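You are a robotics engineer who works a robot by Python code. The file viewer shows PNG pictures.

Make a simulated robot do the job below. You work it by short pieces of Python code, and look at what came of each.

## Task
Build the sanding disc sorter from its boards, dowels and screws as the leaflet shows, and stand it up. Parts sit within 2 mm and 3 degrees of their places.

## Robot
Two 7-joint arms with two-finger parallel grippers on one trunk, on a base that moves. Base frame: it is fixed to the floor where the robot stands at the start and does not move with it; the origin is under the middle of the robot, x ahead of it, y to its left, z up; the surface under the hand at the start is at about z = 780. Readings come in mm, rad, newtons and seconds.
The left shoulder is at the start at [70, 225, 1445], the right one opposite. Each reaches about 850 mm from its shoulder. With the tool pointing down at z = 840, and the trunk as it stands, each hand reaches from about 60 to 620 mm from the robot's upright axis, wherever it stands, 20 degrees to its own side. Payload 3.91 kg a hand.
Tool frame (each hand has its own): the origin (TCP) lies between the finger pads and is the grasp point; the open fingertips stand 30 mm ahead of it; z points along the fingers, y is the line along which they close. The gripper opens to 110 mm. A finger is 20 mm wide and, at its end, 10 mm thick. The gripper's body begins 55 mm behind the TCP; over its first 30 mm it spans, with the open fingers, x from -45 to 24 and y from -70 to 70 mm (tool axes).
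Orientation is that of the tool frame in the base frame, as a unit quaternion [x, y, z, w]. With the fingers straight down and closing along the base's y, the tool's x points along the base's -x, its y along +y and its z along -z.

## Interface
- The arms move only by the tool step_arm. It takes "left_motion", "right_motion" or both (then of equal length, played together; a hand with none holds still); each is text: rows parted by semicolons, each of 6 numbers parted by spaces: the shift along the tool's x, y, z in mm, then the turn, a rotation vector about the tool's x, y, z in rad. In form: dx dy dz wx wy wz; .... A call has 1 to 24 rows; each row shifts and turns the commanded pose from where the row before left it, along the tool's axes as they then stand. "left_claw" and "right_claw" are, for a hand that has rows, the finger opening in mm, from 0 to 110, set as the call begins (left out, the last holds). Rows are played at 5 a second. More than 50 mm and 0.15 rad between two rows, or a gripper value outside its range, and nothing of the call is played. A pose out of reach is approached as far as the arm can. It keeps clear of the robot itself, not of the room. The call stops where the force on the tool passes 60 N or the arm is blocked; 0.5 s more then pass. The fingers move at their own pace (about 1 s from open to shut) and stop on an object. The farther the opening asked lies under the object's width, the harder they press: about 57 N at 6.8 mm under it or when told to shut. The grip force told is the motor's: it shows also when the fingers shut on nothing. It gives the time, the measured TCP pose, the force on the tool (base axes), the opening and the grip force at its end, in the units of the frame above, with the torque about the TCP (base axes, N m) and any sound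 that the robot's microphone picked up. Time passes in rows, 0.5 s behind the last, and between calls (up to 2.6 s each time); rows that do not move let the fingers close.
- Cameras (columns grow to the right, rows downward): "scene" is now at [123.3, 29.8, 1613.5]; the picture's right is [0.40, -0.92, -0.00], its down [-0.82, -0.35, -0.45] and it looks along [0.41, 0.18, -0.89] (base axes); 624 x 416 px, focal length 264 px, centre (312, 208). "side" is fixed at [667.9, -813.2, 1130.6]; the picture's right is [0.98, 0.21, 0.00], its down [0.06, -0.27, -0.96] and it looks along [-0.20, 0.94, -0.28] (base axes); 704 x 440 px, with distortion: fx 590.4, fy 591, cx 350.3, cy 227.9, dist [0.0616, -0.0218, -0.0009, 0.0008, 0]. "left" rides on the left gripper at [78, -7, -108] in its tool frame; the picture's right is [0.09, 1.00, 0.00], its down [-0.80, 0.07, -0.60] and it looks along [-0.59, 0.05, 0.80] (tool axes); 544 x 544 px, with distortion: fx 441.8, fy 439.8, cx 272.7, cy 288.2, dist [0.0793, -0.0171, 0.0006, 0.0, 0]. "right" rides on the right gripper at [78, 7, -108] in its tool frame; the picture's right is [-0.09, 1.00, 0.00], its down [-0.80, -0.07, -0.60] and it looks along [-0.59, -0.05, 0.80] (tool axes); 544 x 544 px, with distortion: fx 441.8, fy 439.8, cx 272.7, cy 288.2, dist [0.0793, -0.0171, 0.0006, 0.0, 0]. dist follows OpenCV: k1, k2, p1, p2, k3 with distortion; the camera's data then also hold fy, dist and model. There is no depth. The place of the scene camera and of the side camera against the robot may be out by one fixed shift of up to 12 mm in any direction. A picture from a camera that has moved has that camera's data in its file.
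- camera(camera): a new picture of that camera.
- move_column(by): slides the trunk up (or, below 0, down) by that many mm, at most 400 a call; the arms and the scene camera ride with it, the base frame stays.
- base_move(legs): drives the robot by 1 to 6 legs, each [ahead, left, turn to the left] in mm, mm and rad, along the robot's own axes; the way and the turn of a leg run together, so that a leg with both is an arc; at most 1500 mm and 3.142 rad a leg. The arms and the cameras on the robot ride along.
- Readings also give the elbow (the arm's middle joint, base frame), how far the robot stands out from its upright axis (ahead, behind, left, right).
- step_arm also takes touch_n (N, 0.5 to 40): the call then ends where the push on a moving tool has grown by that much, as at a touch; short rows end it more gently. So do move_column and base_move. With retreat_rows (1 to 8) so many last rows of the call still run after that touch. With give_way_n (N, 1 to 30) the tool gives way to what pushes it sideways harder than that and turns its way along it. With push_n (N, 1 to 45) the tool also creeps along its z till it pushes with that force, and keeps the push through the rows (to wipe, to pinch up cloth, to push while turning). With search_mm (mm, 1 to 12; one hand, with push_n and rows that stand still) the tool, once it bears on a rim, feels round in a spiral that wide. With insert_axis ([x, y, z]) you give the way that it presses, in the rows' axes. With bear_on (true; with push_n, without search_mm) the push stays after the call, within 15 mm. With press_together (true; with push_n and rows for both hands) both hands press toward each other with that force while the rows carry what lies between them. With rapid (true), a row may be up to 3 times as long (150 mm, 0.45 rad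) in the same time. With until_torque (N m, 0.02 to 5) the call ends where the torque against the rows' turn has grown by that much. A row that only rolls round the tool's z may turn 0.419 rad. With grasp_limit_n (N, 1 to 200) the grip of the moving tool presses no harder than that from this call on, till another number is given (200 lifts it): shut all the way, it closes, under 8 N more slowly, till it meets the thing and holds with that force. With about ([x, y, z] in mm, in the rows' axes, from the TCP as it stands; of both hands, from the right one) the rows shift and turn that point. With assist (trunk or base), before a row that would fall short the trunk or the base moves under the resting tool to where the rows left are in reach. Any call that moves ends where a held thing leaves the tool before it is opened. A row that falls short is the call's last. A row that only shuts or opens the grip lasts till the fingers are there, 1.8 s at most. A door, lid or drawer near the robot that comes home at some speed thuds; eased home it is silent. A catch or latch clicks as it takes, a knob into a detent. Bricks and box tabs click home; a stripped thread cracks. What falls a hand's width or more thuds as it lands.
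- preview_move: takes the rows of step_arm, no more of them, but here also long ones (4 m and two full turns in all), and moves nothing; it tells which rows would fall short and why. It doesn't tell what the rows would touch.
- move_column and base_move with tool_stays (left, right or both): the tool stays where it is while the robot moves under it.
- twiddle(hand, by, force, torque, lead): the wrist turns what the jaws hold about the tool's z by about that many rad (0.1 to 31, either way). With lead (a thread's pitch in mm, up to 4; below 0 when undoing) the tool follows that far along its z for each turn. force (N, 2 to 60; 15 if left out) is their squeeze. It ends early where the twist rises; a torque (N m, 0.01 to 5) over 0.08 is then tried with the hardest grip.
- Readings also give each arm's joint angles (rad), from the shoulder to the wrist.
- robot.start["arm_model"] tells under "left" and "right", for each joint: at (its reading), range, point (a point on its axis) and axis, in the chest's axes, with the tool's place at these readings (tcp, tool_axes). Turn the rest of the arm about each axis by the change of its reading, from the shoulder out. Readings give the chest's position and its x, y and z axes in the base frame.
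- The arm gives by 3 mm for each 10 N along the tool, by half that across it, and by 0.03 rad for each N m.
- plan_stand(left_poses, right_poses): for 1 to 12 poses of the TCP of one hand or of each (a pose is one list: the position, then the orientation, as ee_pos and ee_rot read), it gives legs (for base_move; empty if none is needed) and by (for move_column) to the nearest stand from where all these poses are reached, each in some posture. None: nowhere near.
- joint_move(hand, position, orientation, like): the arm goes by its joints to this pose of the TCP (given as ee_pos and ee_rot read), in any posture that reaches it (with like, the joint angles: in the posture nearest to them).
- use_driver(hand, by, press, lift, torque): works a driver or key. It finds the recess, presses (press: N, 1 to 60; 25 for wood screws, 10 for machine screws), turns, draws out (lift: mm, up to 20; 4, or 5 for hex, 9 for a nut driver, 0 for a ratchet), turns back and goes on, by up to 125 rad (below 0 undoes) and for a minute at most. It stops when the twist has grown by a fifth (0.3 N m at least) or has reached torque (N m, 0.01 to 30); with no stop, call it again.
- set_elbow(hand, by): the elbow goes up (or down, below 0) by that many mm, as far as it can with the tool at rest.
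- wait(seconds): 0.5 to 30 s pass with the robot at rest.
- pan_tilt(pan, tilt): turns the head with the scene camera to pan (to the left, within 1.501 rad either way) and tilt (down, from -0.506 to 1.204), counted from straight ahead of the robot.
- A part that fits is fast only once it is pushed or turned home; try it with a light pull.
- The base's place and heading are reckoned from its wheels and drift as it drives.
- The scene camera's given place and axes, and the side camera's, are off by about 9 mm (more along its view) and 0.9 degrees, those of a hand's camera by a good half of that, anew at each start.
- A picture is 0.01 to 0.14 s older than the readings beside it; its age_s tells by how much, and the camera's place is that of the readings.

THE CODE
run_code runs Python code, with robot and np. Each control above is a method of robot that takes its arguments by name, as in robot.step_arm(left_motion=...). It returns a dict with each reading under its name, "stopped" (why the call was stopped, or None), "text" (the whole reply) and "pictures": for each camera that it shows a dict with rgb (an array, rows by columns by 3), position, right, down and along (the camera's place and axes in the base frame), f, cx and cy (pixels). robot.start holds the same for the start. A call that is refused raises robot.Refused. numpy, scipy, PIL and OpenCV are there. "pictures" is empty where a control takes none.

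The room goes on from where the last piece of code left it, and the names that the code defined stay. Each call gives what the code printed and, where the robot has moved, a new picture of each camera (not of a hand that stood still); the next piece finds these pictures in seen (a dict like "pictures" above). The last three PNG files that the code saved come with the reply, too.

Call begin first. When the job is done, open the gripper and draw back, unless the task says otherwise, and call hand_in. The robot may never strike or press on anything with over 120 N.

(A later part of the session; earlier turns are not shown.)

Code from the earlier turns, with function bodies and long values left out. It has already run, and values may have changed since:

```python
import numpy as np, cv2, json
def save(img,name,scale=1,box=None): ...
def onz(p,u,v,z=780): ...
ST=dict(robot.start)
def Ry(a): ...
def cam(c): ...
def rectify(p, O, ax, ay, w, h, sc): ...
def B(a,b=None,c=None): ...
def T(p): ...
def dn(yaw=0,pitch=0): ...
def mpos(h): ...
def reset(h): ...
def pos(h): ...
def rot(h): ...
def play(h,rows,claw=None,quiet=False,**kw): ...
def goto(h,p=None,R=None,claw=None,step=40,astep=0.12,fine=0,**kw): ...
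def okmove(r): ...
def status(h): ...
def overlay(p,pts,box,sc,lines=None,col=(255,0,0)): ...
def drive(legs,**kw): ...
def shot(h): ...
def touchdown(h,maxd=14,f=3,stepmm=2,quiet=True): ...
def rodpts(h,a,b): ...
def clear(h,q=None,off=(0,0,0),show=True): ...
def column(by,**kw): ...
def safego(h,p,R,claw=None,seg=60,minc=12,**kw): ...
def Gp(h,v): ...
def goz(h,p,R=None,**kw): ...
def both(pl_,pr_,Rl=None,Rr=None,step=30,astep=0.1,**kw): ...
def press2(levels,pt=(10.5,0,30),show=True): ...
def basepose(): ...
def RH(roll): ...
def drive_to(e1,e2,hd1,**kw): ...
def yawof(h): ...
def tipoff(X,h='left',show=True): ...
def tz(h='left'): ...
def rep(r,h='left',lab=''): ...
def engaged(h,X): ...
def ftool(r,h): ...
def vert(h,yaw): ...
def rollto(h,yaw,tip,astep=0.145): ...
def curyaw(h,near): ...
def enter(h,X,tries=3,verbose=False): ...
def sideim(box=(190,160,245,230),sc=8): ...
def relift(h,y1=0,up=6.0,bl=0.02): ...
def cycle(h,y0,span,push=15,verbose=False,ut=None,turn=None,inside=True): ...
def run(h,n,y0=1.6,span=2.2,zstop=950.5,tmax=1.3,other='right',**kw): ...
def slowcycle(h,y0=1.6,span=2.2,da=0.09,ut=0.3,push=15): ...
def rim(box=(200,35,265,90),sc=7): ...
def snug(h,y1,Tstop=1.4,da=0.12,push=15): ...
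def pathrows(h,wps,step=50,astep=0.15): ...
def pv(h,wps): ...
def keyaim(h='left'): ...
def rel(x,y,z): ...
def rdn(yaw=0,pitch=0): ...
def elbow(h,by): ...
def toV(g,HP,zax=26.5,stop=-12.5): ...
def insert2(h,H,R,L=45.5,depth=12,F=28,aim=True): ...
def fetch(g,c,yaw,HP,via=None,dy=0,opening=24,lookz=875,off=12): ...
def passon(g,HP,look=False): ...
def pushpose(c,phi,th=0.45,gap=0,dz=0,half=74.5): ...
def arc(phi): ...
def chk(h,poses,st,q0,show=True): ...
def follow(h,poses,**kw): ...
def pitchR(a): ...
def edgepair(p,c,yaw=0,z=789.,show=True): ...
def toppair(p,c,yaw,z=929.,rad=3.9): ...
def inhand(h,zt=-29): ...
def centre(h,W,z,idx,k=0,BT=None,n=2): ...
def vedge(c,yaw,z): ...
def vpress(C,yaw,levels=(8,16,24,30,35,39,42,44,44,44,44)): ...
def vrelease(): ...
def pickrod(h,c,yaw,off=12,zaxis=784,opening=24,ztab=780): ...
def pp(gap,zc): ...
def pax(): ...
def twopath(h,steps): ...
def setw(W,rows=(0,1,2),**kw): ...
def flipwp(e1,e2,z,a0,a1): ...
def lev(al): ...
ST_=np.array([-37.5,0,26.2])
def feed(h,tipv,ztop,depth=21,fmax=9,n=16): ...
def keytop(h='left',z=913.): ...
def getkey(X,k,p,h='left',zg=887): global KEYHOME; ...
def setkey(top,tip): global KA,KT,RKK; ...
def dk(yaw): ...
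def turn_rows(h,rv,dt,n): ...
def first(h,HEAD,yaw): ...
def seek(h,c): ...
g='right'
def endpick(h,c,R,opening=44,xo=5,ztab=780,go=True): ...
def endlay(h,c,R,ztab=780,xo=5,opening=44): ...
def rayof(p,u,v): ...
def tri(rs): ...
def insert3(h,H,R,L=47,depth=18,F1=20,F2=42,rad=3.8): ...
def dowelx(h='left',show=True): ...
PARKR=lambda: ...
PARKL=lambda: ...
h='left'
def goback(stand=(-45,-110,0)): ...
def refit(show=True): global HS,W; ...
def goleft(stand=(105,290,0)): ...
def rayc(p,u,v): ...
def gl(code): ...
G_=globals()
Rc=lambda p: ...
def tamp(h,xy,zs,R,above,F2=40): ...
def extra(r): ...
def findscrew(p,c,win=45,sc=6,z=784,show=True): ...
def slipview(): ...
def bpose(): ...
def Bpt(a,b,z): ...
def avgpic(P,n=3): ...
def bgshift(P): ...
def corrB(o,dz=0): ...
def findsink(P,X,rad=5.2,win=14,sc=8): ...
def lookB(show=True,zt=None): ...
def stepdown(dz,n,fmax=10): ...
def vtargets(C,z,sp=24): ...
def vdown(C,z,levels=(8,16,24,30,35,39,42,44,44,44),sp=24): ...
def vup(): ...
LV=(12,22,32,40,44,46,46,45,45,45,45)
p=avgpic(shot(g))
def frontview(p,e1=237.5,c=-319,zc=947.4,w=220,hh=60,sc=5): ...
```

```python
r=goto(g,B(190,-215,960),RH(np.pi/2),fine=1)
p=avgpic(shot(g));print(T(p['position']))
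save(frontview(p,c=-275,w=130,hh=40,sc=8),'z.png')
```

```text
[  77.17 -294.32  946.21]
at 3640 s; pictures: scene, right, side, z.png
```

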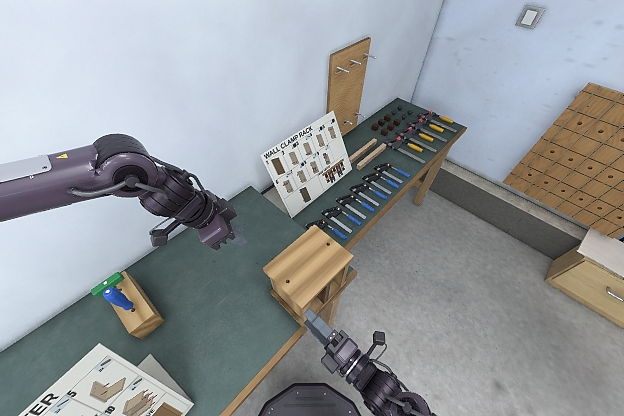

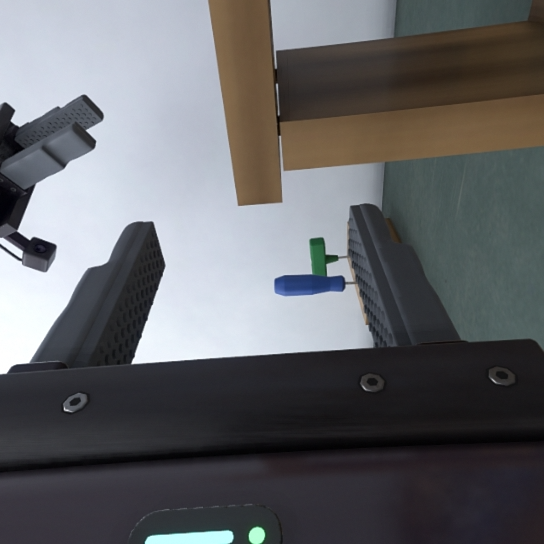

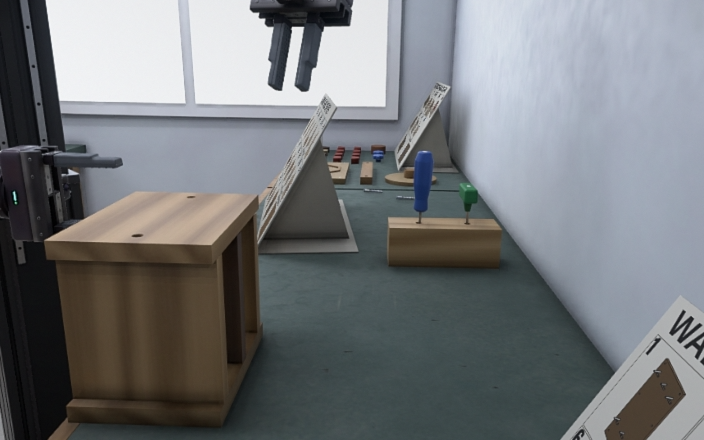

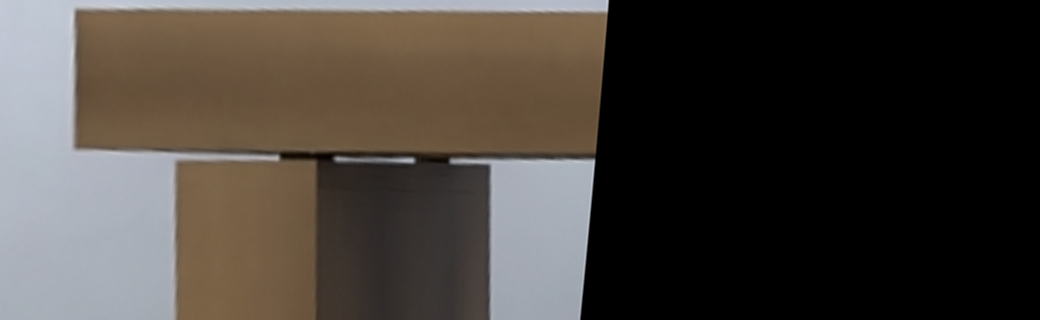

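```python
def toVpress():
    VT=vtargets((312,-319),968+70)
    assert safego(h,VT['left'][0]+B(25,25,20),VT['left'][1],claw=0)
    assert safego(g,B(160,pos_T(g)[1],pos(g)[2]),rot(g))
    assert safego(g,B(155,-330,1010),RH(0),claw=0)
    r=elbow(g,200)
    assert safego(g,B(190,-380,1090),dn(0.2,0.9))
    assert safego(g,VT['right'][0]+B(-25,-25,20),VT['right'][1])
pos_T=lambda hh:T(pos(hh))
toVpress()
vdown((312,-319+70),967.5,(14,26,38,46,49,49,48,48,47,47,47,47),sp=21);vup()
```

```text
['right hand out of reach, approached as far as the arm can: row 1']
right T [ 155.73 -329.25 1010.1 ] q [0.454, 0.894, -1.888, 1.6, 1.051, 0.358, 0.892] elb [-233. -407. 1260.] F [-0.2  0.2 -0.9] M [-0.   -0.01  0.  ] gap 0.0 44.0
left touch [ 328.44 -235.7   967.49]
right touch [ 296.9  -263.8   966.88]
14 l z 968.9 F [ 0. -0.  0.] r z 967.5 F [-0.  1.  1.]
26 l z 966.9 F [ 1. -0.  3.] r z 967.5 F [-2. -1.  8.]
38 l z 966.8 F [ 2.  4. 13.] r z 967.3 F [-4. -3. 15.]
46 l z 965.9 F [ 3.  6. 21.] r z 966.4 F [-8. -6. 25.]
49 l z 963.7 F [ 5.  8. 28.] r z 966.0 F [-10.  -6.  32.]
49 l z 963.4 F [ 5.  9. 33.] r z 964.3 F [-10.  -8.  37.]
48 l z 963.5 F [ 6. 10. 39.] r z 964.4 F [-10.  -7.  39.]
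48 l z 963.4 F [ 6.  9. 41.] r z 964.3 F [-8. -6. 41.]
47 l z 963.5 F [ 7. 11. 41.] r z 964.4 F [-9. -7. 41.]
47 l z 963.4 F [ 6. 10. 43.] r z 964.4 F [-9. -6. 42.]
47 l z 963.4 F [ 3.  6. 42.] r z 964.4 F [-5. -3. 43.]
47 l z 964.2 F [ 3.  7. 43.] r z 964.4 F [-5. -2. 42.]
after [array([ 325.2, -237.8,  964.2]), array([ 297.7, -263.4,  964.4])]
at 3676 s; pictures: scene, right, left, side
```

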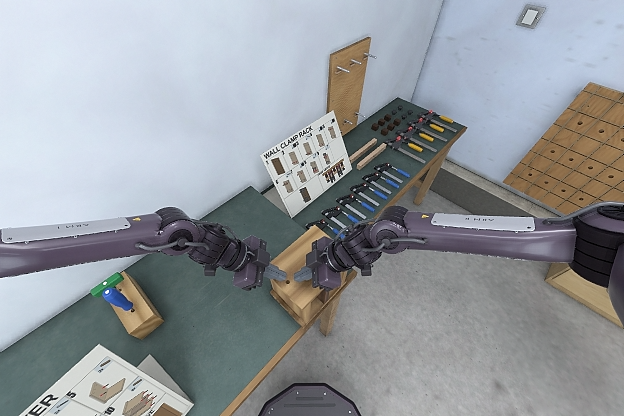

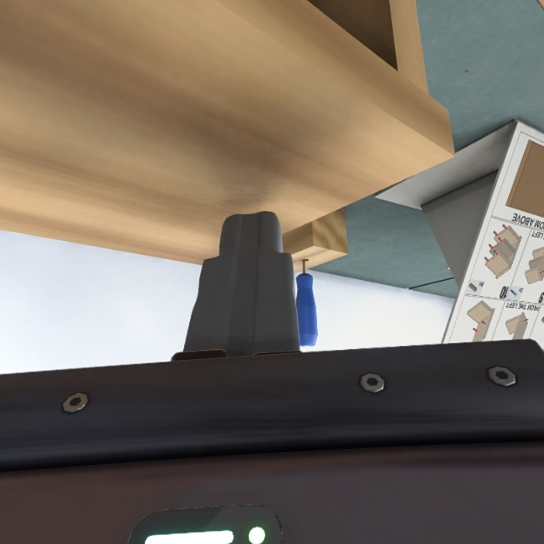

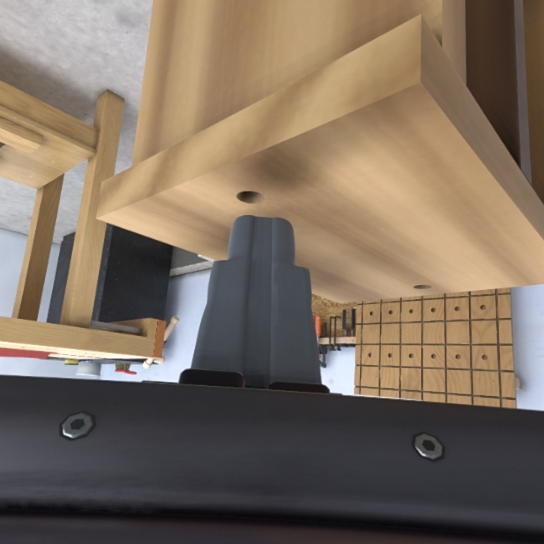

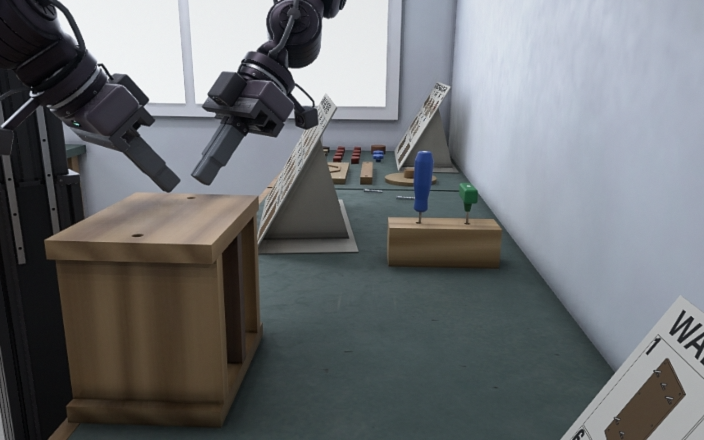

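```python
vdown((312,-319-70),966.5,(14,26,38,46,49,49,48,48,47,47),sp=21);vup()
r=both(pos('left')+B(30,30,60),pos('right')+B(-40,-20,50),step=20)
assert safego(h,B(430,-200,1120),dn(-1.9,0.4),claw=24)
def tolevel():
    assert safego(g,B(175,-370,1070),dn(0.2,0.9),claw=70)
    assert safego(g,B(160,-320,1010),RH(0))
    r=elbow(g,-250)
tolevel()
assert safego(g,B(165,-335,960),RH(np.pi/2))
ims=[]
for e2_,cc_ in((-365,-396),(-290,-319),(-213,-242)):
    r=goto(g,B(185,e2_,960),RH(np.pi/2),fine=1);p=avgpic(shot(g));print(T(p['position']))
    ims.append(frontview(p,c=cc_-8,w=70,hh=44,sc=6))
save(np.hstack(ims[::-1]),'z.png')
```

```text
left touch [ 326.24 -374.48  967.19]
right touch [ 297.71 -404.    966.07]
14 l z 968.2 F [-0. -1. -0.] r z 965.4 F [-0.  0.  2.]
26 l z 965.8 F [1. 0. 4.] r z 965.3 F [-2. -1.  8.]
38 l z 965.8 F [2. 4. 9.] r z 965.2 F [-5. -3. 17.]
46 l z 965.7 F [ 4.  4. 17.] r z 965.2 F [-9. -3. 26.]
49 l z 965.5 F [ 6.  7. 24.] r z 965.0 F [-11.  -6.  33.]
49 l z 965.0 F [ 7. 10. 33.] r z 965.1 F [-11.  -5.  35.]
48 l z 965.0 F [ 6. 10. 35.] r z 965.2 F [-10.  -7.  38.]
48 l z 964.9 F [ 7. 10. 38.] r z 965.1 F [-10.  -7.  43.]
47 l z 965.0 F [ 5.  8. 40.] r z 965.1 F [-7. -5. 40.]
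47 l z 964.9 F [ 5.  9. 42.] r z 965.1 F [-8. -5. 42.]
after [array([ 323.4, -374.5,  965. ]), array([ 298.1, -402.6,  965.2])]
['right hand out of reach, approached as far as the arm can: row 1']
right T [ 159.96 -318.5  1010.6 ] q [-0.536, 0.354, -0.126, 1.684, -0.571, 0.527, -0.049] elb [-292. -174. 1196.] F [0.1 0.4 0.1] M [-0.04  0.01 -0.01] gap 70.3 0.0
[  71.3  -445.36  947.05]
[  72.32 -369.5   947.35]
[  72.08 -293.21  946.96]
at 3717 s; pictures: scene, right, left, side, z.png
```

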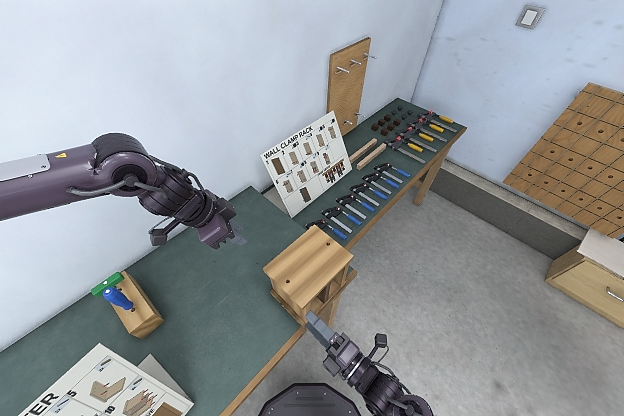

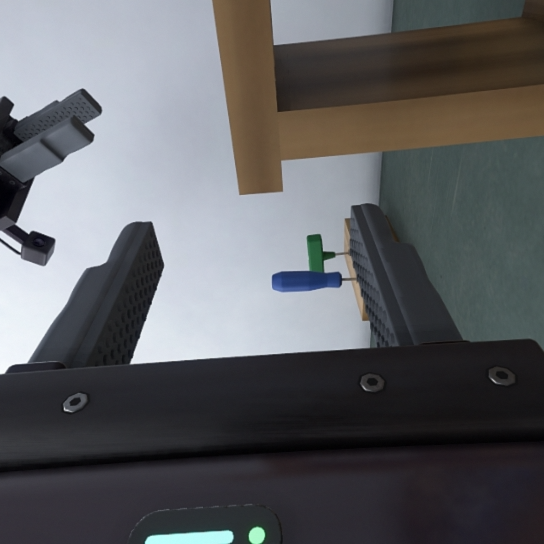

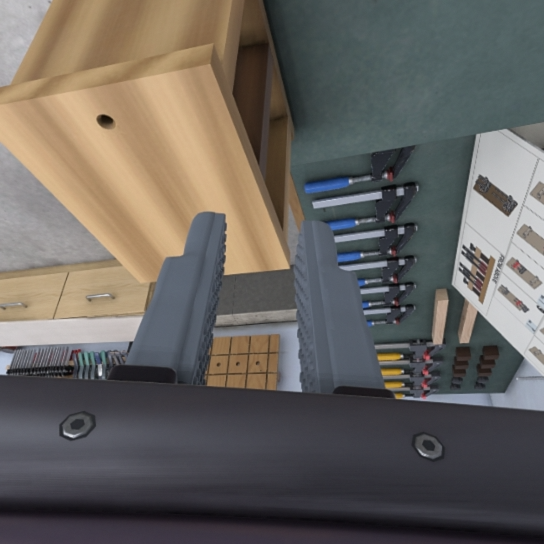

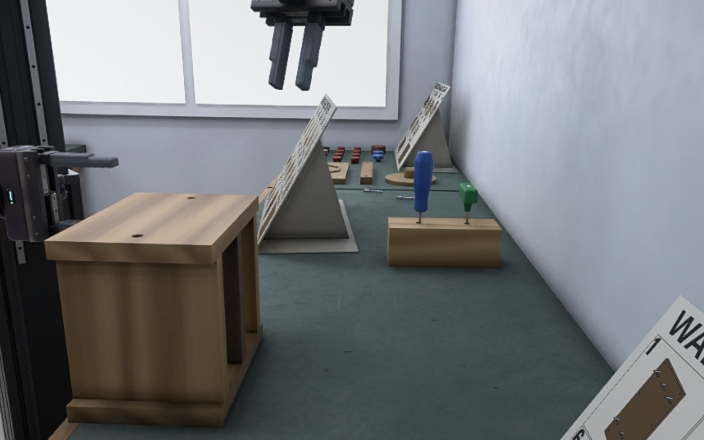

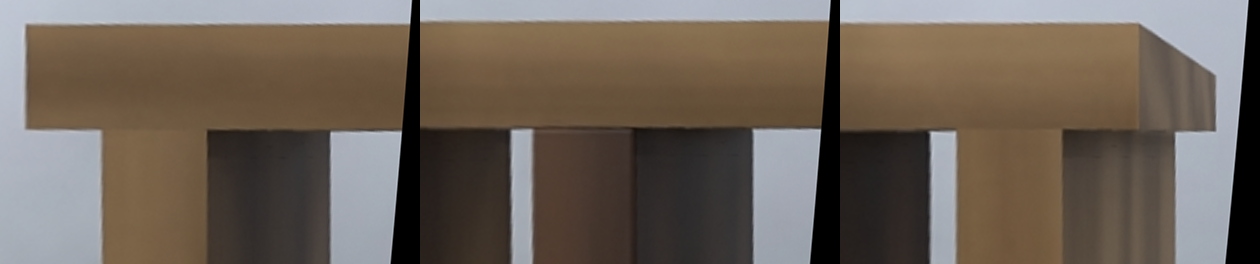

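```python
print(ST_ if 'ST_' in G_ else None)
print(robot.start['arm_model']['right'].keys() if isinstance(robot.start['arm_model']['right'],dict) else None)
AMr=robot.start['arm_model']['right']
try: print([j_['range'] for j_ in AMr['joints']])
except Exception as e_: print(str(AMr)[:600])
ZT=965.4;TIPV=np.array([-37.5,0,26.2])
def screwpose(C,al,up): R=lev(al);return B(C[0],C[1],ZT+up)-R@TIPV,R
qL=[1.686,0.874,-1.702,1.902,-1.21,-0.014,1.806];qR=[1.464,1.932,-1.653,2.093,-1.07,0.459,0.59]
for st in [(-100,-320,0,0),(-22,14,-0.8,0),(-60,-200,0,0)]:
    print('stand',st)
    for hh,q_,sg,C in(('left',qL,-1,(312,-242)),('right',qR,1,(312,-396))):
        if hh=='right' and st[2]<0: continue
        al=sg*1.3;pe,Re_=screwpose(C,al,60)
        ws=[(pe+[0,0,60],dn(sg*1.8,0)),(pe+[0,0,60],dn(sg*3.1,0)),(pe+[0,0,40],dn(sg*4.44,-0.3)),(pe+[0,0,20],dn(sg*4.44,-0.9)),(pe,Re_),screwpose(C,al,-21)]
        print(hh);o=chk(hh,ws,st,q_)
```

```text
[-37.5   0.   26.2]
dict_keys(['at', 'range', 'point', 'axis', 'slides', 'tcp', 'tool_axes'])
{'at': [-0.10612, -0.06388, -0.05603, 1.8504, -0.38031, -1.75877, 0.42307], 'range': [[-1.15192, 2.96706], [-0.40143, 2.56563], [-2.56563, 2.56563], [0.03491, 2.51327], [-1.46608, 1.46608], [-2.00713, 2.00713], [-3.00197, 3.00197]], 'point': [[65.5, -155.3, 0.4], [65.5, -225.3, 0.3], [56.3, -219.6, -89.0], [54.6, -205.0, -299.4], [338.4, -193.2, -268.2], [405.5, -162.9, -253.8], [405.7, -162.9, -308.8]], 'axis': [[0.0, -1.0, -0.0002], [-0.9947, 0.0, 0.1028], [-0.1026, 0.064, -0.9927], [0.0492, -0.9964, -0.0693], [0.1755, 0.0769, -0.9815], [0.4106, -0.9118, 0.0019], [0.0051, 0.0002, -1.0]], 'sl
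stand (-100, -320, 0, 0)
left
   [ 305. -217. 1123.] [ 1.66  0.55 -1.88  1.94 -1.3  -0.02  1.15] 0 0.0 (125, 'finger', 'work')
   [ 305. -217. 1123.] [ 1.78  0.51 -2.02  1.96 -1.18  0.04 -0.11] 0 0.0 (125, 'finger', 'work')
   [ 305. -217. 1103.] [ 1.86  0.7  -2.25  2.07 -0.74 -0.03 -1.59] 0 0.0 (106, 'finger', 'work')
   [ 305. -217. 1083.] [ 1.58  1.07 -2.35  2.03 -0.07  0.13 -2.09] 0 0.0 (93, 'finger', 'work')
   [ 305. -217. 1063.] [ 0.94  0.95 -2.11  1.59  0.74  0.7  -2.06] 0 0.0 (73, 'body', 'work')
   [ 305. -217.  982.] [ 0.68  0.75 -1.95  1.21  0.83  0.83 -2.  ] 0 0.0 (6, 'finger', 'work')
right
   [ 305. -421. 1123.] [ 1.57  0.59 -1.77  1.93 -1.38 -0.07  1.11] 0 0.0 (125, 'finger', 'work')
   [ 305. -421. 1123.] [ 1.67  0.56 -1.89  1.94 -1.29 -0.02 -0.17] 0 0.0 (125, 'finger', 'work')
   [ 305. -421. 1103.] [ 1.72  0.78 -2.09  2.06 -0.86 -0.07 -1.66] 0 0.0 (106, 'finger', 'work')
   [ 305. -421. 1083.] [ 1.45  1.13 -2.17  2.03 -0.17  0.15 -2.15] 0 0.0 (93, 'finger', 'work')
   [ 305. -421. 1063.] [ 0.84  0.99 -1.95  1.6   0.62  0.75 -2.13] 0 0.0 (73, 'body', 'work')
   [ 305. -421.  982.] [ 0.62  0.78 -1.83  1.24  0.7   0.88 -2.09] 0 0.0 (6, 'finger', 'work')
stand (-22, 14, -0.8, 0)
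left
   [ 305. -217. 1123.] [ 1.59  0.48 -1.8   1.93 -1.36 -0.06  2.01] 0 0.0 (125, 'finger', 'work')
   [ 305. -217. 1123.] [ 1.71  0.45 -1.93  1.94 -1.25  0.01  0.75] 0 0.0 (125, 'finger', 'work')
   [ 305. -217. 1103.] [ 1.83  0.5  -2.19  2.15 -0.88 -0.32 -0.54] 0 0.0 (106, 'finger', 'work')
   [ 305. -217. 1083.] [ 1.52  0.73 -2.57  2.24  0.54 -0.91 -1.72] 0 0.0 (93, 'finger', 'work')
   [ 305. -217. 1063.] [ 0.76  0.65 -2.29  1.74  1.47 -0.22 -2.37] 0 0.0 (73, 'body', 'work')
   [ 305. -217.  982.] [ 0.59  0.5  -2.24  1.34  1.46 -0.18 -2.18] 0 0.0 (6, 'finger', 'work')
stand (-60, -200, 0, 0)
left
   [ 305. -217. 1123.] [ 1.63  0.17 -1.83  1.83 -1.31 -0.    1.43] 0 0.0 (125, 'finger', 'work')
   [ 305. -217. 1123.] [ 1.79  0.12 -1.98  1.86 -1.14  0.1   0.19] 0 0.0 (125, 'finger', 'work')
   [ 305. -217. 1103.] [ 1.9   0.24 -2.24  2.04 -0.63 -0.08 -1.17] 0 0.0 (106, 'finger', 'work')
   [ 305. -217. 1083.] [ 1.61  0.63 -2.45  2.09  0.16 -0.22 -1.85] 0 0.0 (93, 'finger', 'work')
   [ 305. -217. 1063.] [ 1.05  0.63 -2.37  1.66  0.92  0.33 -2.1 ] 0 0.0 (73, 'body', 'work')
   [ 305. -217.  982.] [ 0.8   0.49 -2.27  1.29  0.99  0.45 -2.02] 0 0.0 (6, 'finger', 'work')
right
   [ 305. -421. 1123.] [ 1.54  1.04 -1.76  2.16 -1.4  -0.13  0.88] 0 0.0 (125, 'finger', 'work')
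   [ 305. -421. 1123.] [ 1.59  1.04 -1.82  2.17 -1.37 -0.12 -0.42] 0 0.0 (125, 'finger', 'work')
   [ 305. -421. 1103.] [ 1.56  1.3  -1.92  2.19 -1.01 -0.07 -2.05] 0 0.0 (106, 'finger', 'work')
   [ 305. -421. 1083.] [ 1.36  1.51 -2.07  2.03 -0.35  0.4  -2.42] 0 0.0 (93, 'finger', 'work')
   [ 305. -421. 1063.] [ 0.61  1.23 -1.75  1.56  0.62  1.04 -2.12] 0 0.0 (73, 'body', 'work')
   [ 305. -421.  982.] [ 0.4   0.98 -1.58  1.2   0.68  1.16 -2.09] 0 0.0 (6, 'finger', 'work')
at 3717 s; pictures: none, as the robot has not moved
```

```python
assert safego(g,B(160,-230,pos(g)[2]),rot(g))
assert safego(g,B(155,-330,1010),RH(0),claw=24)
r=elbow(g,200)
assert safego(g,B(190,-380,1100),dn(0.2,0.9))
assert safego(g,*PARKR());status(g)
assert safego(h,*PARKL(),claw=40);status(h)
r=drive([[0,0,-basepose()[1]]])
r=drive_to(-30,335,0);r=drive_to(105,335,0);clear(h);clear(g)
assert safego(h,B(600,560,1100),dn(-2.0))
assert safego(h,B(590,570,1000),dn(-np.pi));status(h)
p=shot(h);ds=findscrew(p,(600,569));print(ds)
```

```text
['right hand out of reach, approached as far as the arm can: row 1']
right T [ 155.52 -332.97 1010.8 ] q [0.349, 0.923, -1.73, 1.623, 0.956, 0.407, 0.843] elb [-249. -396. 1259.] F [-0.  -0.7 -0.3] M [-0.    0.03  0.01] gap 24.0 0.0
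right T [ -61.17 -488.11 1170.25] q [1.084, 1.934, -1.4, 2.098, -0.888, 0.506, 0.641] elb [-389. -340. 1490.] F [ 0.2 -1.1 -0.2] M [-0.04 -0.03 -0.03] gap 24.0 0.2
left T [ 434.96 -236.65 1190.1 ] q [1.641, 0.869, -1.667, 1.904, -1.223, -0.045, 1.805] elb [ 489.  126. 1461.] F [-0.8  0.4  0.2] M [-0.02 -0.02  0.01] gap 40.2 0.1
base [-21.52  16.86] hd 0.0 []
base [-27.01 332.76] hd -0.006 []
base [105.28 331.51] hd -0.003 []
left clear [(152, 'body', 'wall'), (176, 'finger', 'wall'), (184, 'neck', 'wall')]
right clear [(186, 'finger', 'leaf'), (193, 'finger', 'leaf'), (235, 'cam', 'work')]
left T [590.2  570.25 999.92] q [1.595, 0.672, -2.232, 1.55, -0.916, 0.031, -0.688] elb [ 420.  728. 1439.] F [-0.7  0.9 -0.4] M [ 0.01 -0.02  0.01] gap 40.2 0.0
{'head': array([577.23, 568.46]), 'tip': array([628.42, 568.03]), 'c': array([602.83, 568.24]), 'yaw': -0.008454925389279439, 'L': 51.19583885718486}
at 3752 s; pictures: scene, right, left, side, rod.png
```

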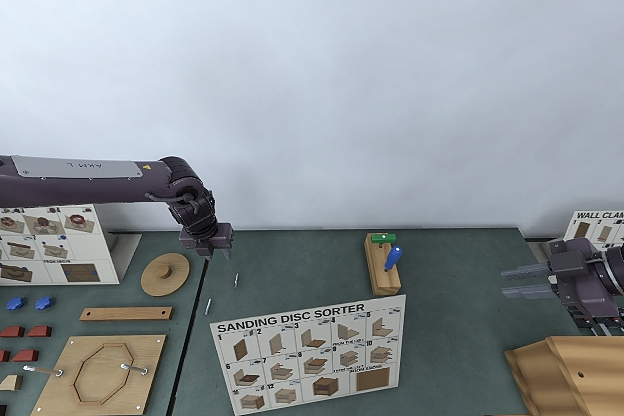

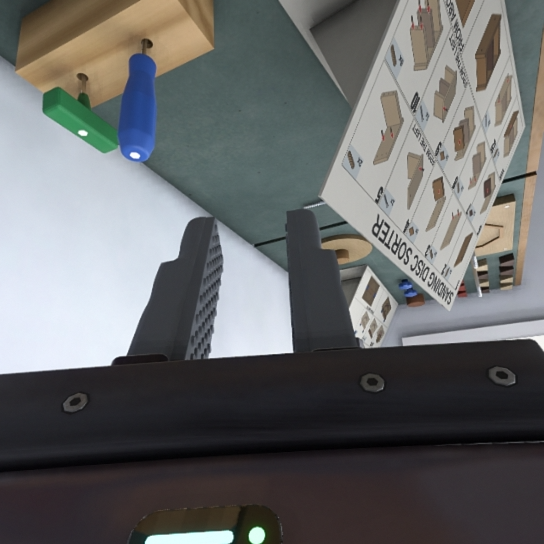

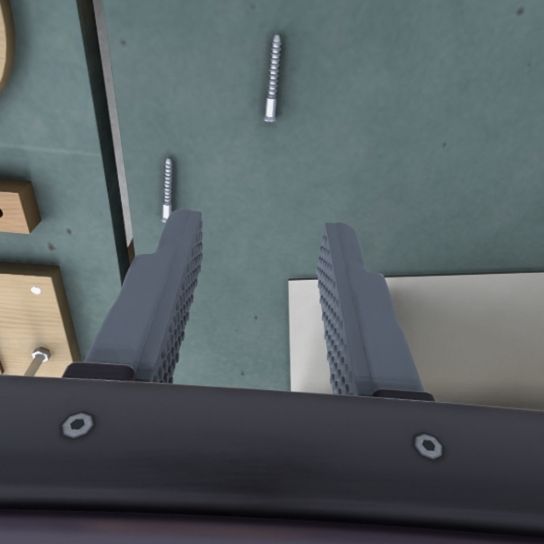

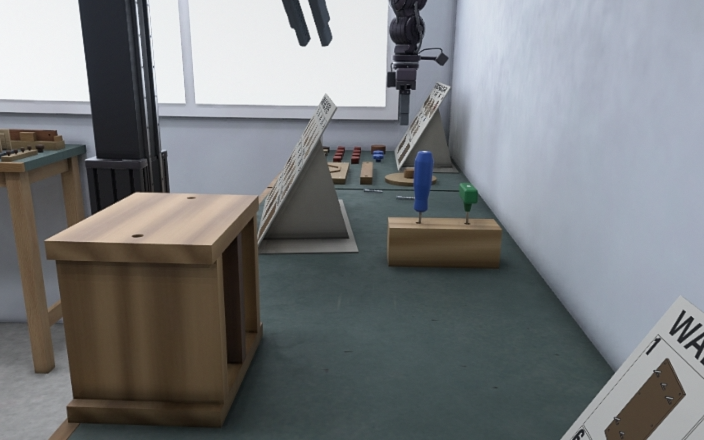

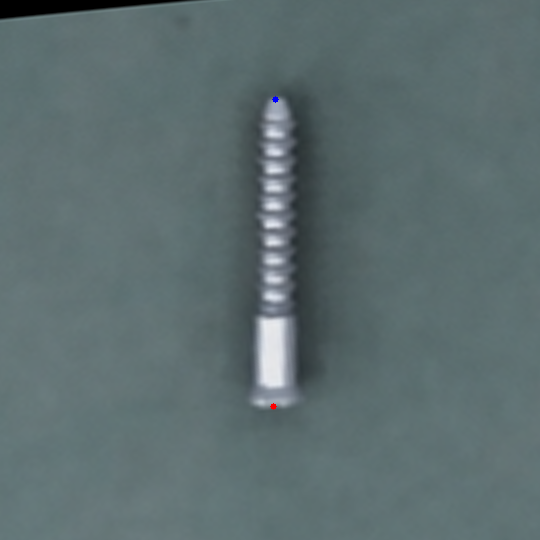

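```python
r=column(-100);clear(h);clear(g)
assert pickrod(h,ds['head'],-np.pi+ds['yaw'],off=18)
assert 4<ST['left_finger_gap']<9
Rs_=dn(-np.pi/2)
assert safego(h,B(615,320,870),Rs_)
def layrod(h,c,R):
    r=goz(h,B(c[0],c[1],816),R,step=15)
    r=touchdown(h,9,2.5,1.0);print(r['stopped'] is not None,T(mpos(h)))
    r=play(h,[[0,0,-0.3,0,0,0]]+[[0]*6]*2,claw=10)
    r=play(h,[[0]*6]*2,claw=24)
    r=play(h,[[0,0,-10,0,0,0],[0,0,-25,0,0,0],[0,0,-30,0,0,0]])
layrod(h,(615,320),Rs_)
p=shot(h);dsA=findscrew(p,(615,327));print(dsA)
assert safego(h,B(590,560,900),dn(-0.8),claw=40)
assert safego(h,B(535,640,890),dn(-0.06))
p=shot(h);dsB=findscrew(p,(517,642));print(dsB);clear(h)
```

```text
left clear [(89, 'finger', 'table'), (89, 'finger', 'table'), (120, 'cam', 'wall')]
right clear [(140, 'cam', 'work'), (154, 'finger', 'leaf'), (164, 'finger', 'leaf')]
touch True [594.92 568.3  810.6 ] [ 0.67 -0.21  0.3 ]
gap 5.7 56.6 [0.46 0.94 0.7 ]
gap 5.7
True [616.55 318.25 811.  ]
{'head': array([617.68, 300.58]), 'tip': array([617.11, 353.25]), 'c': array([617.4 , 326.92]), 'yaw': 1.581615996531256, 'L': 52.67440343704182}
{'head': array([493.93, 642.67]), 'tip': array([543.8 , 639.48]), 'c': array([518.86, 641.07]), 'yaw': -0.06406781421983256, 'L': 49.9658478919463}
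left clear [(78, 'cam', 'leaf'), (78, 'finger', 'table'), (78, 'finger', 'table')]
at 3782 s; pictures: scene, right, left, side, rod.png
```

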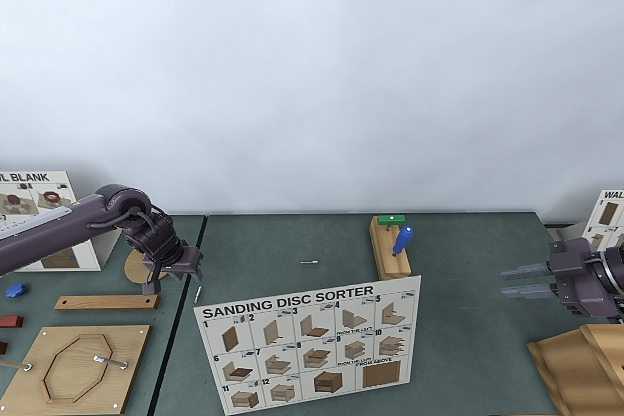

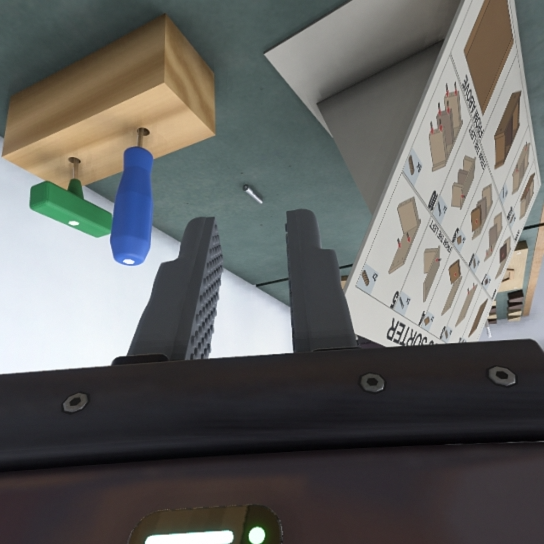

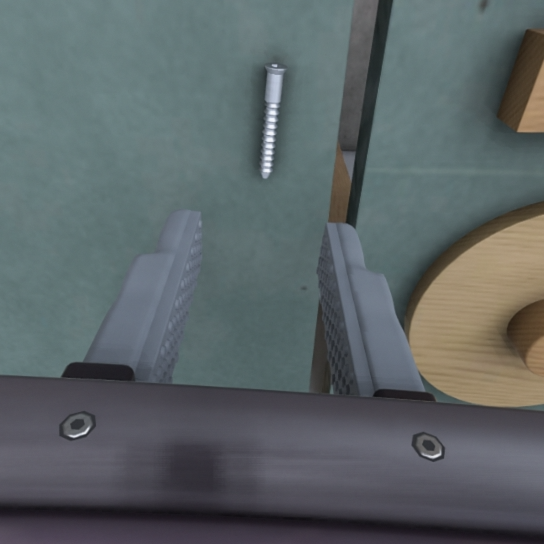

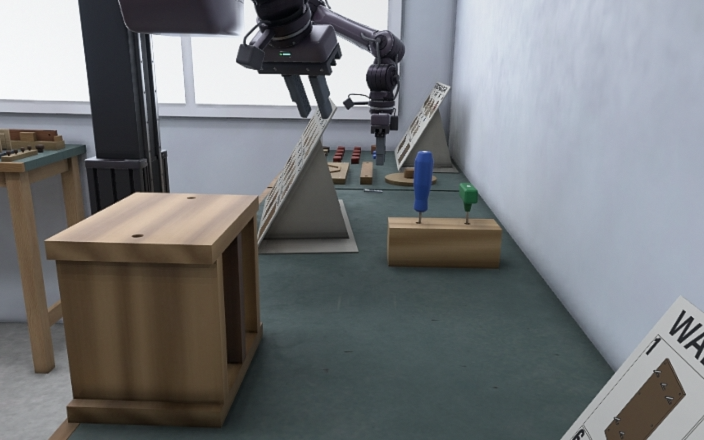

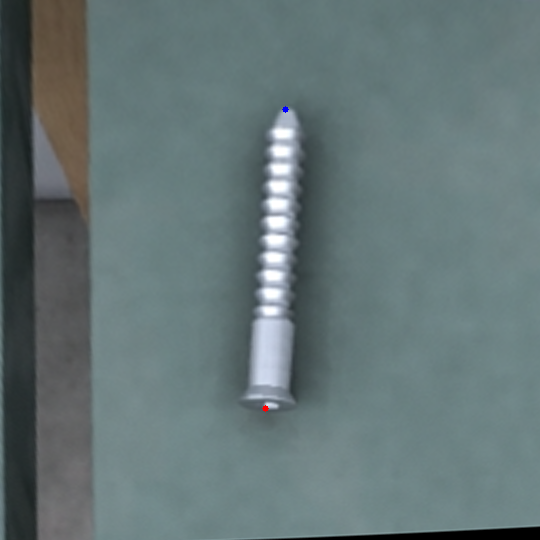

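```python
assert pickrod(h,dsB['head']+[0.3,-0.2],dsB['yaw'],off=-14)
assert 4<ST['left_finger_gap']<9
p=shot(h);save(overlay(p,rodpts(h,[-37.5,0,26.2],[14,0,26.2]),(200,170,330,370),4),'z.png')
r=column(100)
assert safego(h,B(570,600,1100),dn(-0.8,0.1))
assert safego(g,B(560,60,1190),dn(1.4,0.4),claw=40)
assert safego(g,B(617,320,1100),dn(np.pi/2))
r=column(-100);clear(h);clear(g)
assert safego(g,B(617,335,880),dn(np.pi/2));status(g);clear(g)
p=shot(g);dsA=findscrew(p,(617,327));print(dsA,T(pos(g)-p['tp']))
```

```text
touch True [508.77 640.84 810.7 ] [-0.05  0.31  0.5 ]
gap 5.5 57.3 [0.28 0.46 1.6 ]
gap 5.5
left clear [(95, 'body', 'leaf'), (120, 'neck', 'leaf'), (132, 'cam', 'leaf')]
right clear [(98, 'body', 'leaf'), (118, 'body', 'wall'), (135, 'neck', 'leaf')]
right T [617.06 335.07 879.9 ] q [1.403, -0.012, -2.053, 1.037, -1.075, 0.08, 1.112] elb [ 467.  131. 1281.] F [0.  0.2 0.1] M [ 0.01 -0.01 -0.01] gap 39.9 0.0
right clear [(69, 'finger', 'table'), (69, 'finger', 'table'), (115, 'body', 'wall')]
{'head': array([616.19, 305.43]), 'tip': array([615.96, 353.92]), 'c': array([616.08, 329.67]), 'yaw': 1.5755447113189254, 'L': 48.49074789359047} [ 0.1  -0.08  0.07]
at 3810 s; pictures: scene, right, left, side, z.png, rod.png
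```

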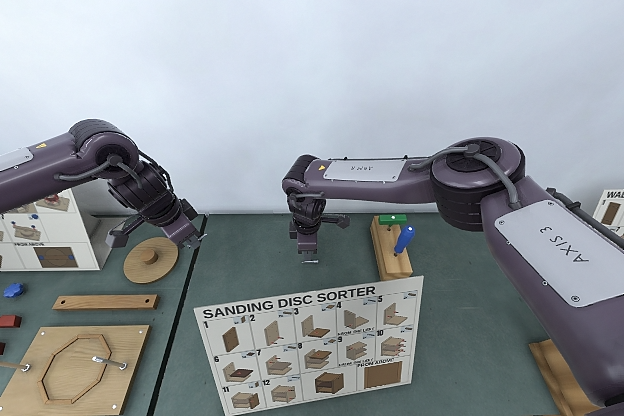

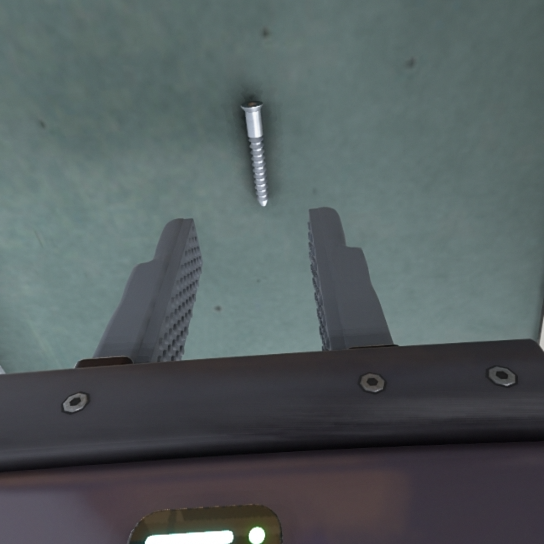

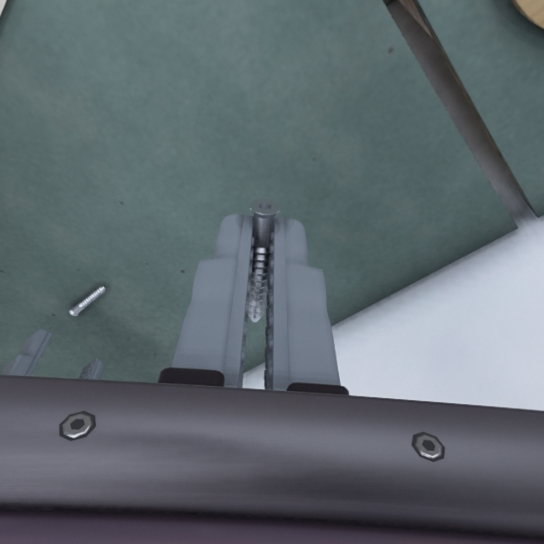

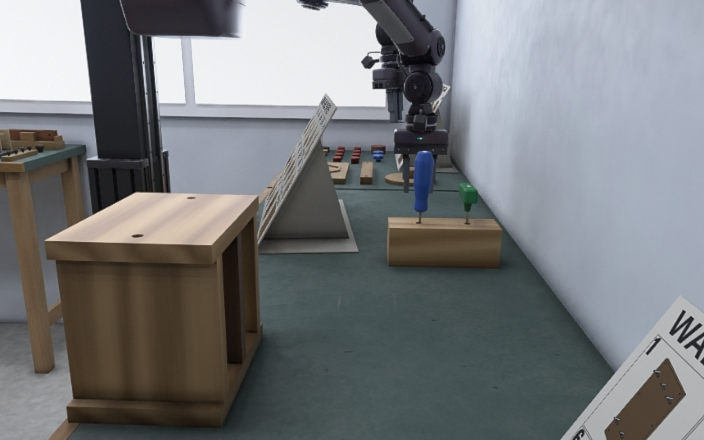

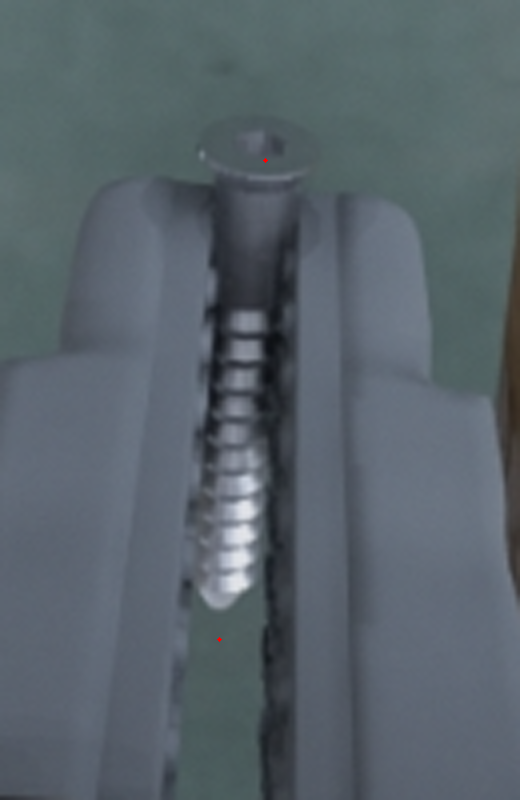

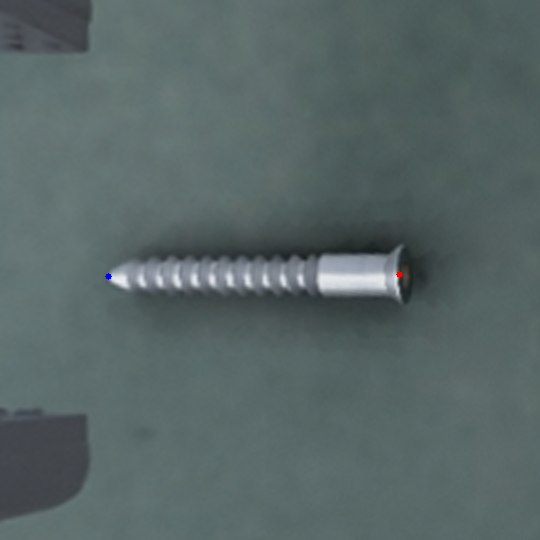

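```python
assert pickrod(g,dsA['head']+[0,-0.6],dsA['yaw'],off=-14)
assert 4<ST['right_finger_gap']<9
p=shot(g);save(overlay(p,rodpts(g,[-35,0,28],[14.5,0,25.5]),(190,170,320,370),4),'z.png')
r=column(100)
assert safego(g,B(610,280,1130),dn(np.pi/2,0.1))
assert safego(g,B(560,60,1170),dn(1.6,0.1))
assert safego(g,rel(430,-130,1150),rdn(1.8,0))
assert safego(h,B(570,560,1160),dn(-1.3,0.1))
assert safego(h,rel(430,130,1150),rdn(-1.8,0))
clear(h);clear(g)
r=drive_to(-100,335,0);r=drive_to(-100,-320,0);clear(h);clear(g)
```

```text
touch True [617.7  317.86 810.2 ] [ 0.67  0.39 -0.1 ]
gap 5.4 56.9 [ 0.2  -0.03 -0.2 ]
gap 5.4
left clear [(118, 'finger', 'leaf'), (133, 'finger', 'leaf'), (154, 'body', 'leaf')]
right clear [(97, 'finger', 'leaf'), (110, 'finger', 'leaf'), (147, 'body', 'leaf')]
base [-97.65 337.73] hd -0.001 []
base [ -99.53 -315.23] hd -0.004 []
left clear [(158, 'finger', 'work'), (159, 'finger', 'work'), (227, 'body', 'work')]
right clear [(157, 'finger', 'work'), (157, 'finger', 'work'), (227, 'body', 'work')]
at 3843 s; pictures: scene, right, left, side, z.png
```

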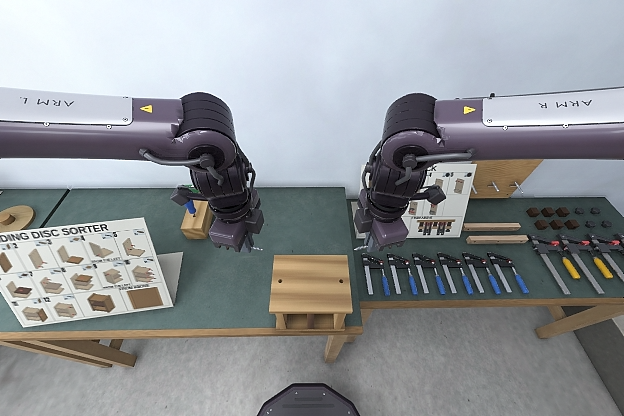

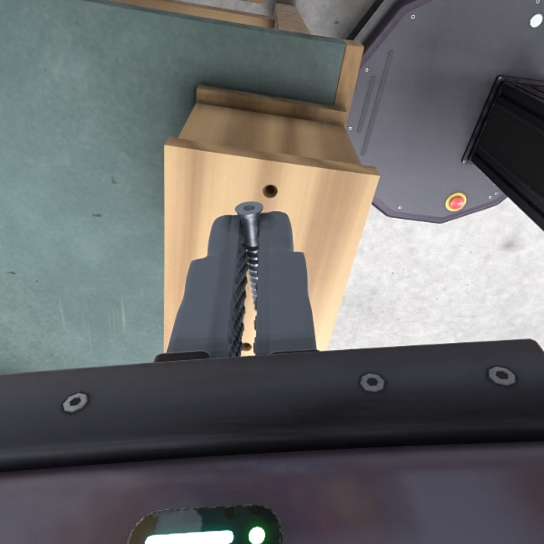

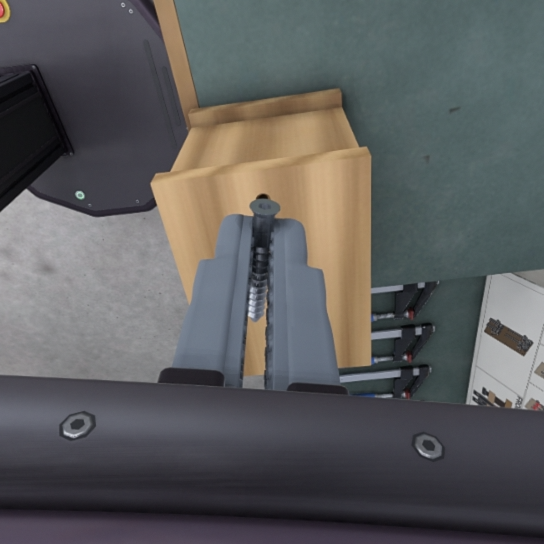

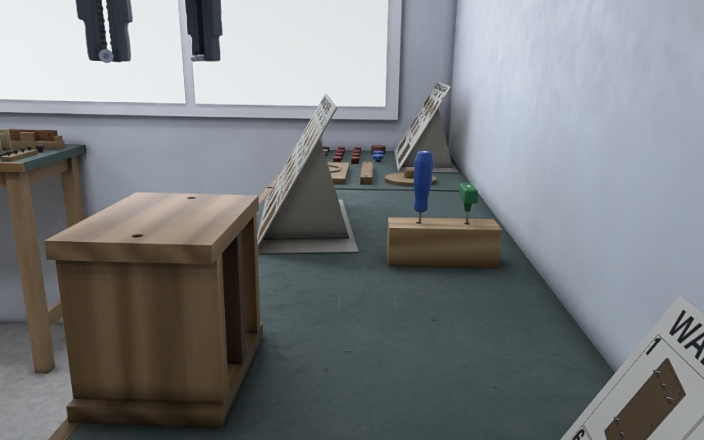

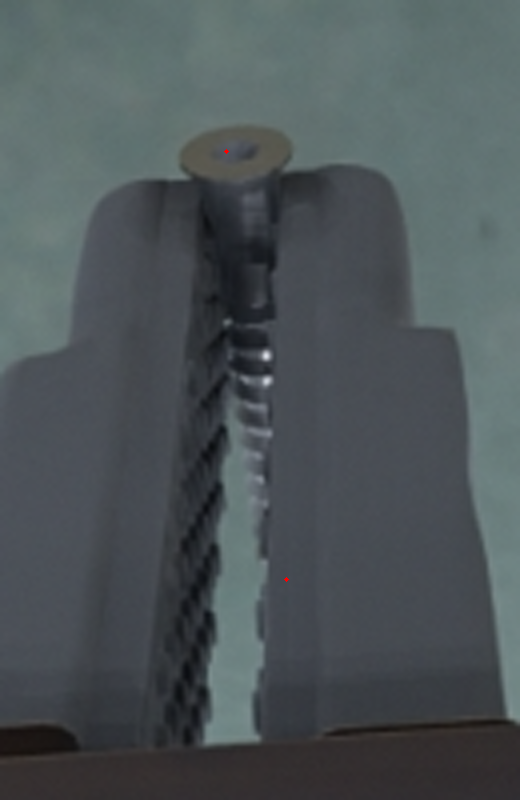

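```python
assert safego(g,B(312,-440,1110),dn(1.8))
p=avgpic(shot(g));fR=findsink(p,B(312,-396,ZT),win=25);print('right hole',None if fR is None else (T(fR[0]),fR[1:]))
assert safego(g,B(312,-520,1150),dn(2.6))
assert safego(h,B(312,-270,1110),dn(-1.8))
p=avgpic(shot(h));fL=findsink(p,B(312,-242,ZT),win=25);print('left hole',None if fL is None else (T(fL[0]),fL[1:]))
TIPV=np.array([-35,0,27.4])
def levs(al): return lev(al)@Ry(-0.04) if (lev(al)@Ry(-0.04)@[-1,0,0.04])[2]<(lev(al)@Ry(0.04)@[-1,0,0.04])[2] else lev(al)@Ry(0.04)
def screwpose(C,al,up): R=levs(al);return np.array([C[0],C[1],ZT+up])-R@TIPV,R
print((levs(-1.3)@[-1,0,0.04]).round(3))
def tolev(hh,sg,C):
    pe,Re_=screwpose(C,sg*1.3,45);pe=pe+B(0,-sg*20,0)
    for p_,R_ in [(pe+[0,0,75],dn(sg*3.1,0)),(pe+[0,0,55],dn(sg*4.44,-0.3)),(pe+[0,0,30],dn(sg*4.44,-0.9)),(pe,Re_)]:
        assert safego(hh,p_,R_)
    status(hh)
tolev(h,-1,fL[0])
```

```text
right hole (array([ 314.45, -417.74,  965.4 ]), (np.float64(6.422323799046674), np.float64(1.0974340548737194)))
left hole (array([ 319.64, -242.68,  965.4 ]), (np.float64(5.17422178041071), np.float64(0.10335586535702251)))
[-0.  0. -1.]
left T [ 312.41 -197.78 1046.4 ] q [0.859, 1.0, -1.976, 1.583, 0.599, 0.742, -2.133] elb [ 103.  154. 1320.] F [-0.1 -0.6 -0.6] M [ 0.04 -0.01 -0.02] gap 5.3 56.5
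at 3863 s; pictures: scene, right, left, side
```

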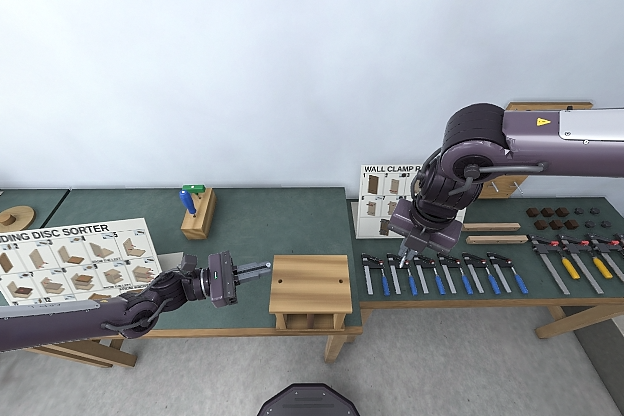

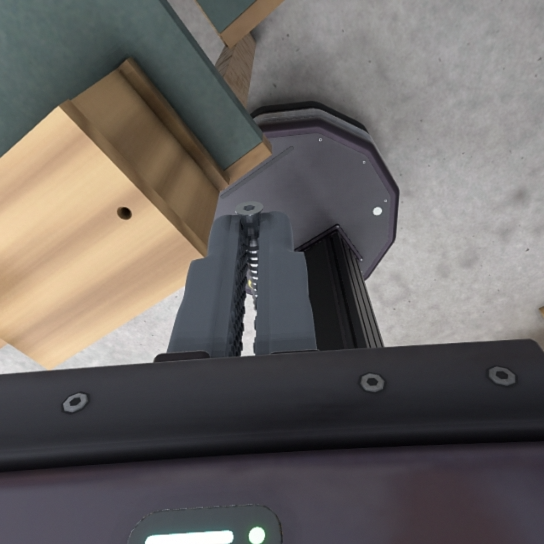

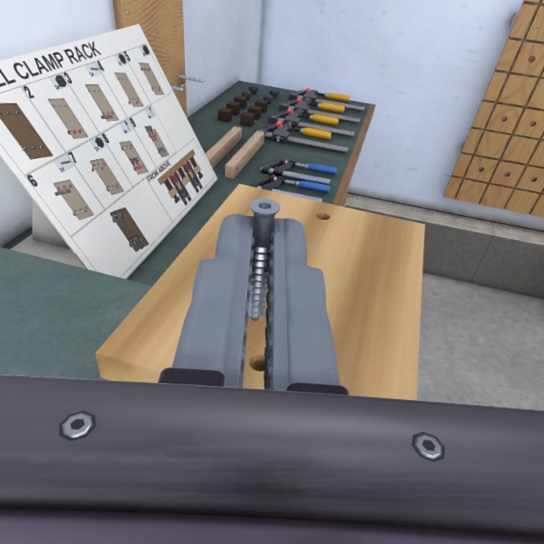

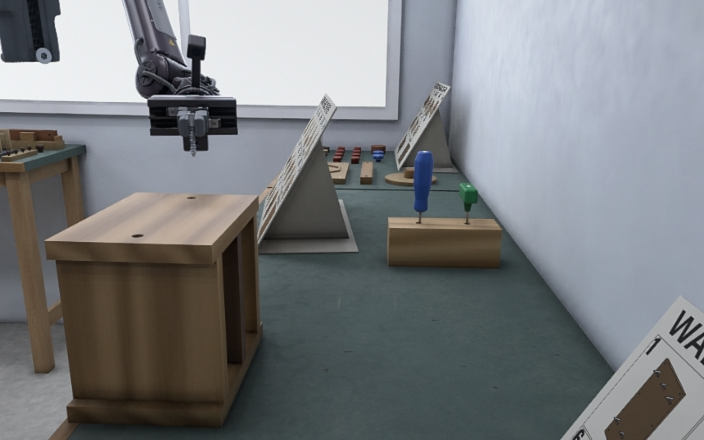

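```python
p=avgpic(shot(g));fR=findsink(p,onz(p,124,213,ZT));print('right hole',T(fR[0]),fR[1:])
pe,Re_=screwpose(fL[0],-1.3,14)
r=goz(h,pe+Re_[:,1]*-42,Re_,step=20)
p=avgpic(shot(h));f2=findsink(p,fL[0]);print('left hole',T(f2[0]),f2[1:],'est-pic',T(pos(h)-p['tp']))
tipuv=None
save(overlay(p,[p['tp']+p['tR']@TIPV,p['tp']+p['tR']@[15,0,25.5],f2[0]],(200,170,460,380),3.5),'z.png')
```

```text
right hole [ 317.58 -398.35  965.4 ] (np.float64(5.102085987200783), np.float64(0.08594516305203272))
left hole [ 320.59 -242.82  965.4 ] (np.float64(5.190821071223547), np.float64(0.1263239210646211)) est-pic [-0.5  -0.5  -0.23]
at 3864 s; pictures: scene, left, side, z.png
```

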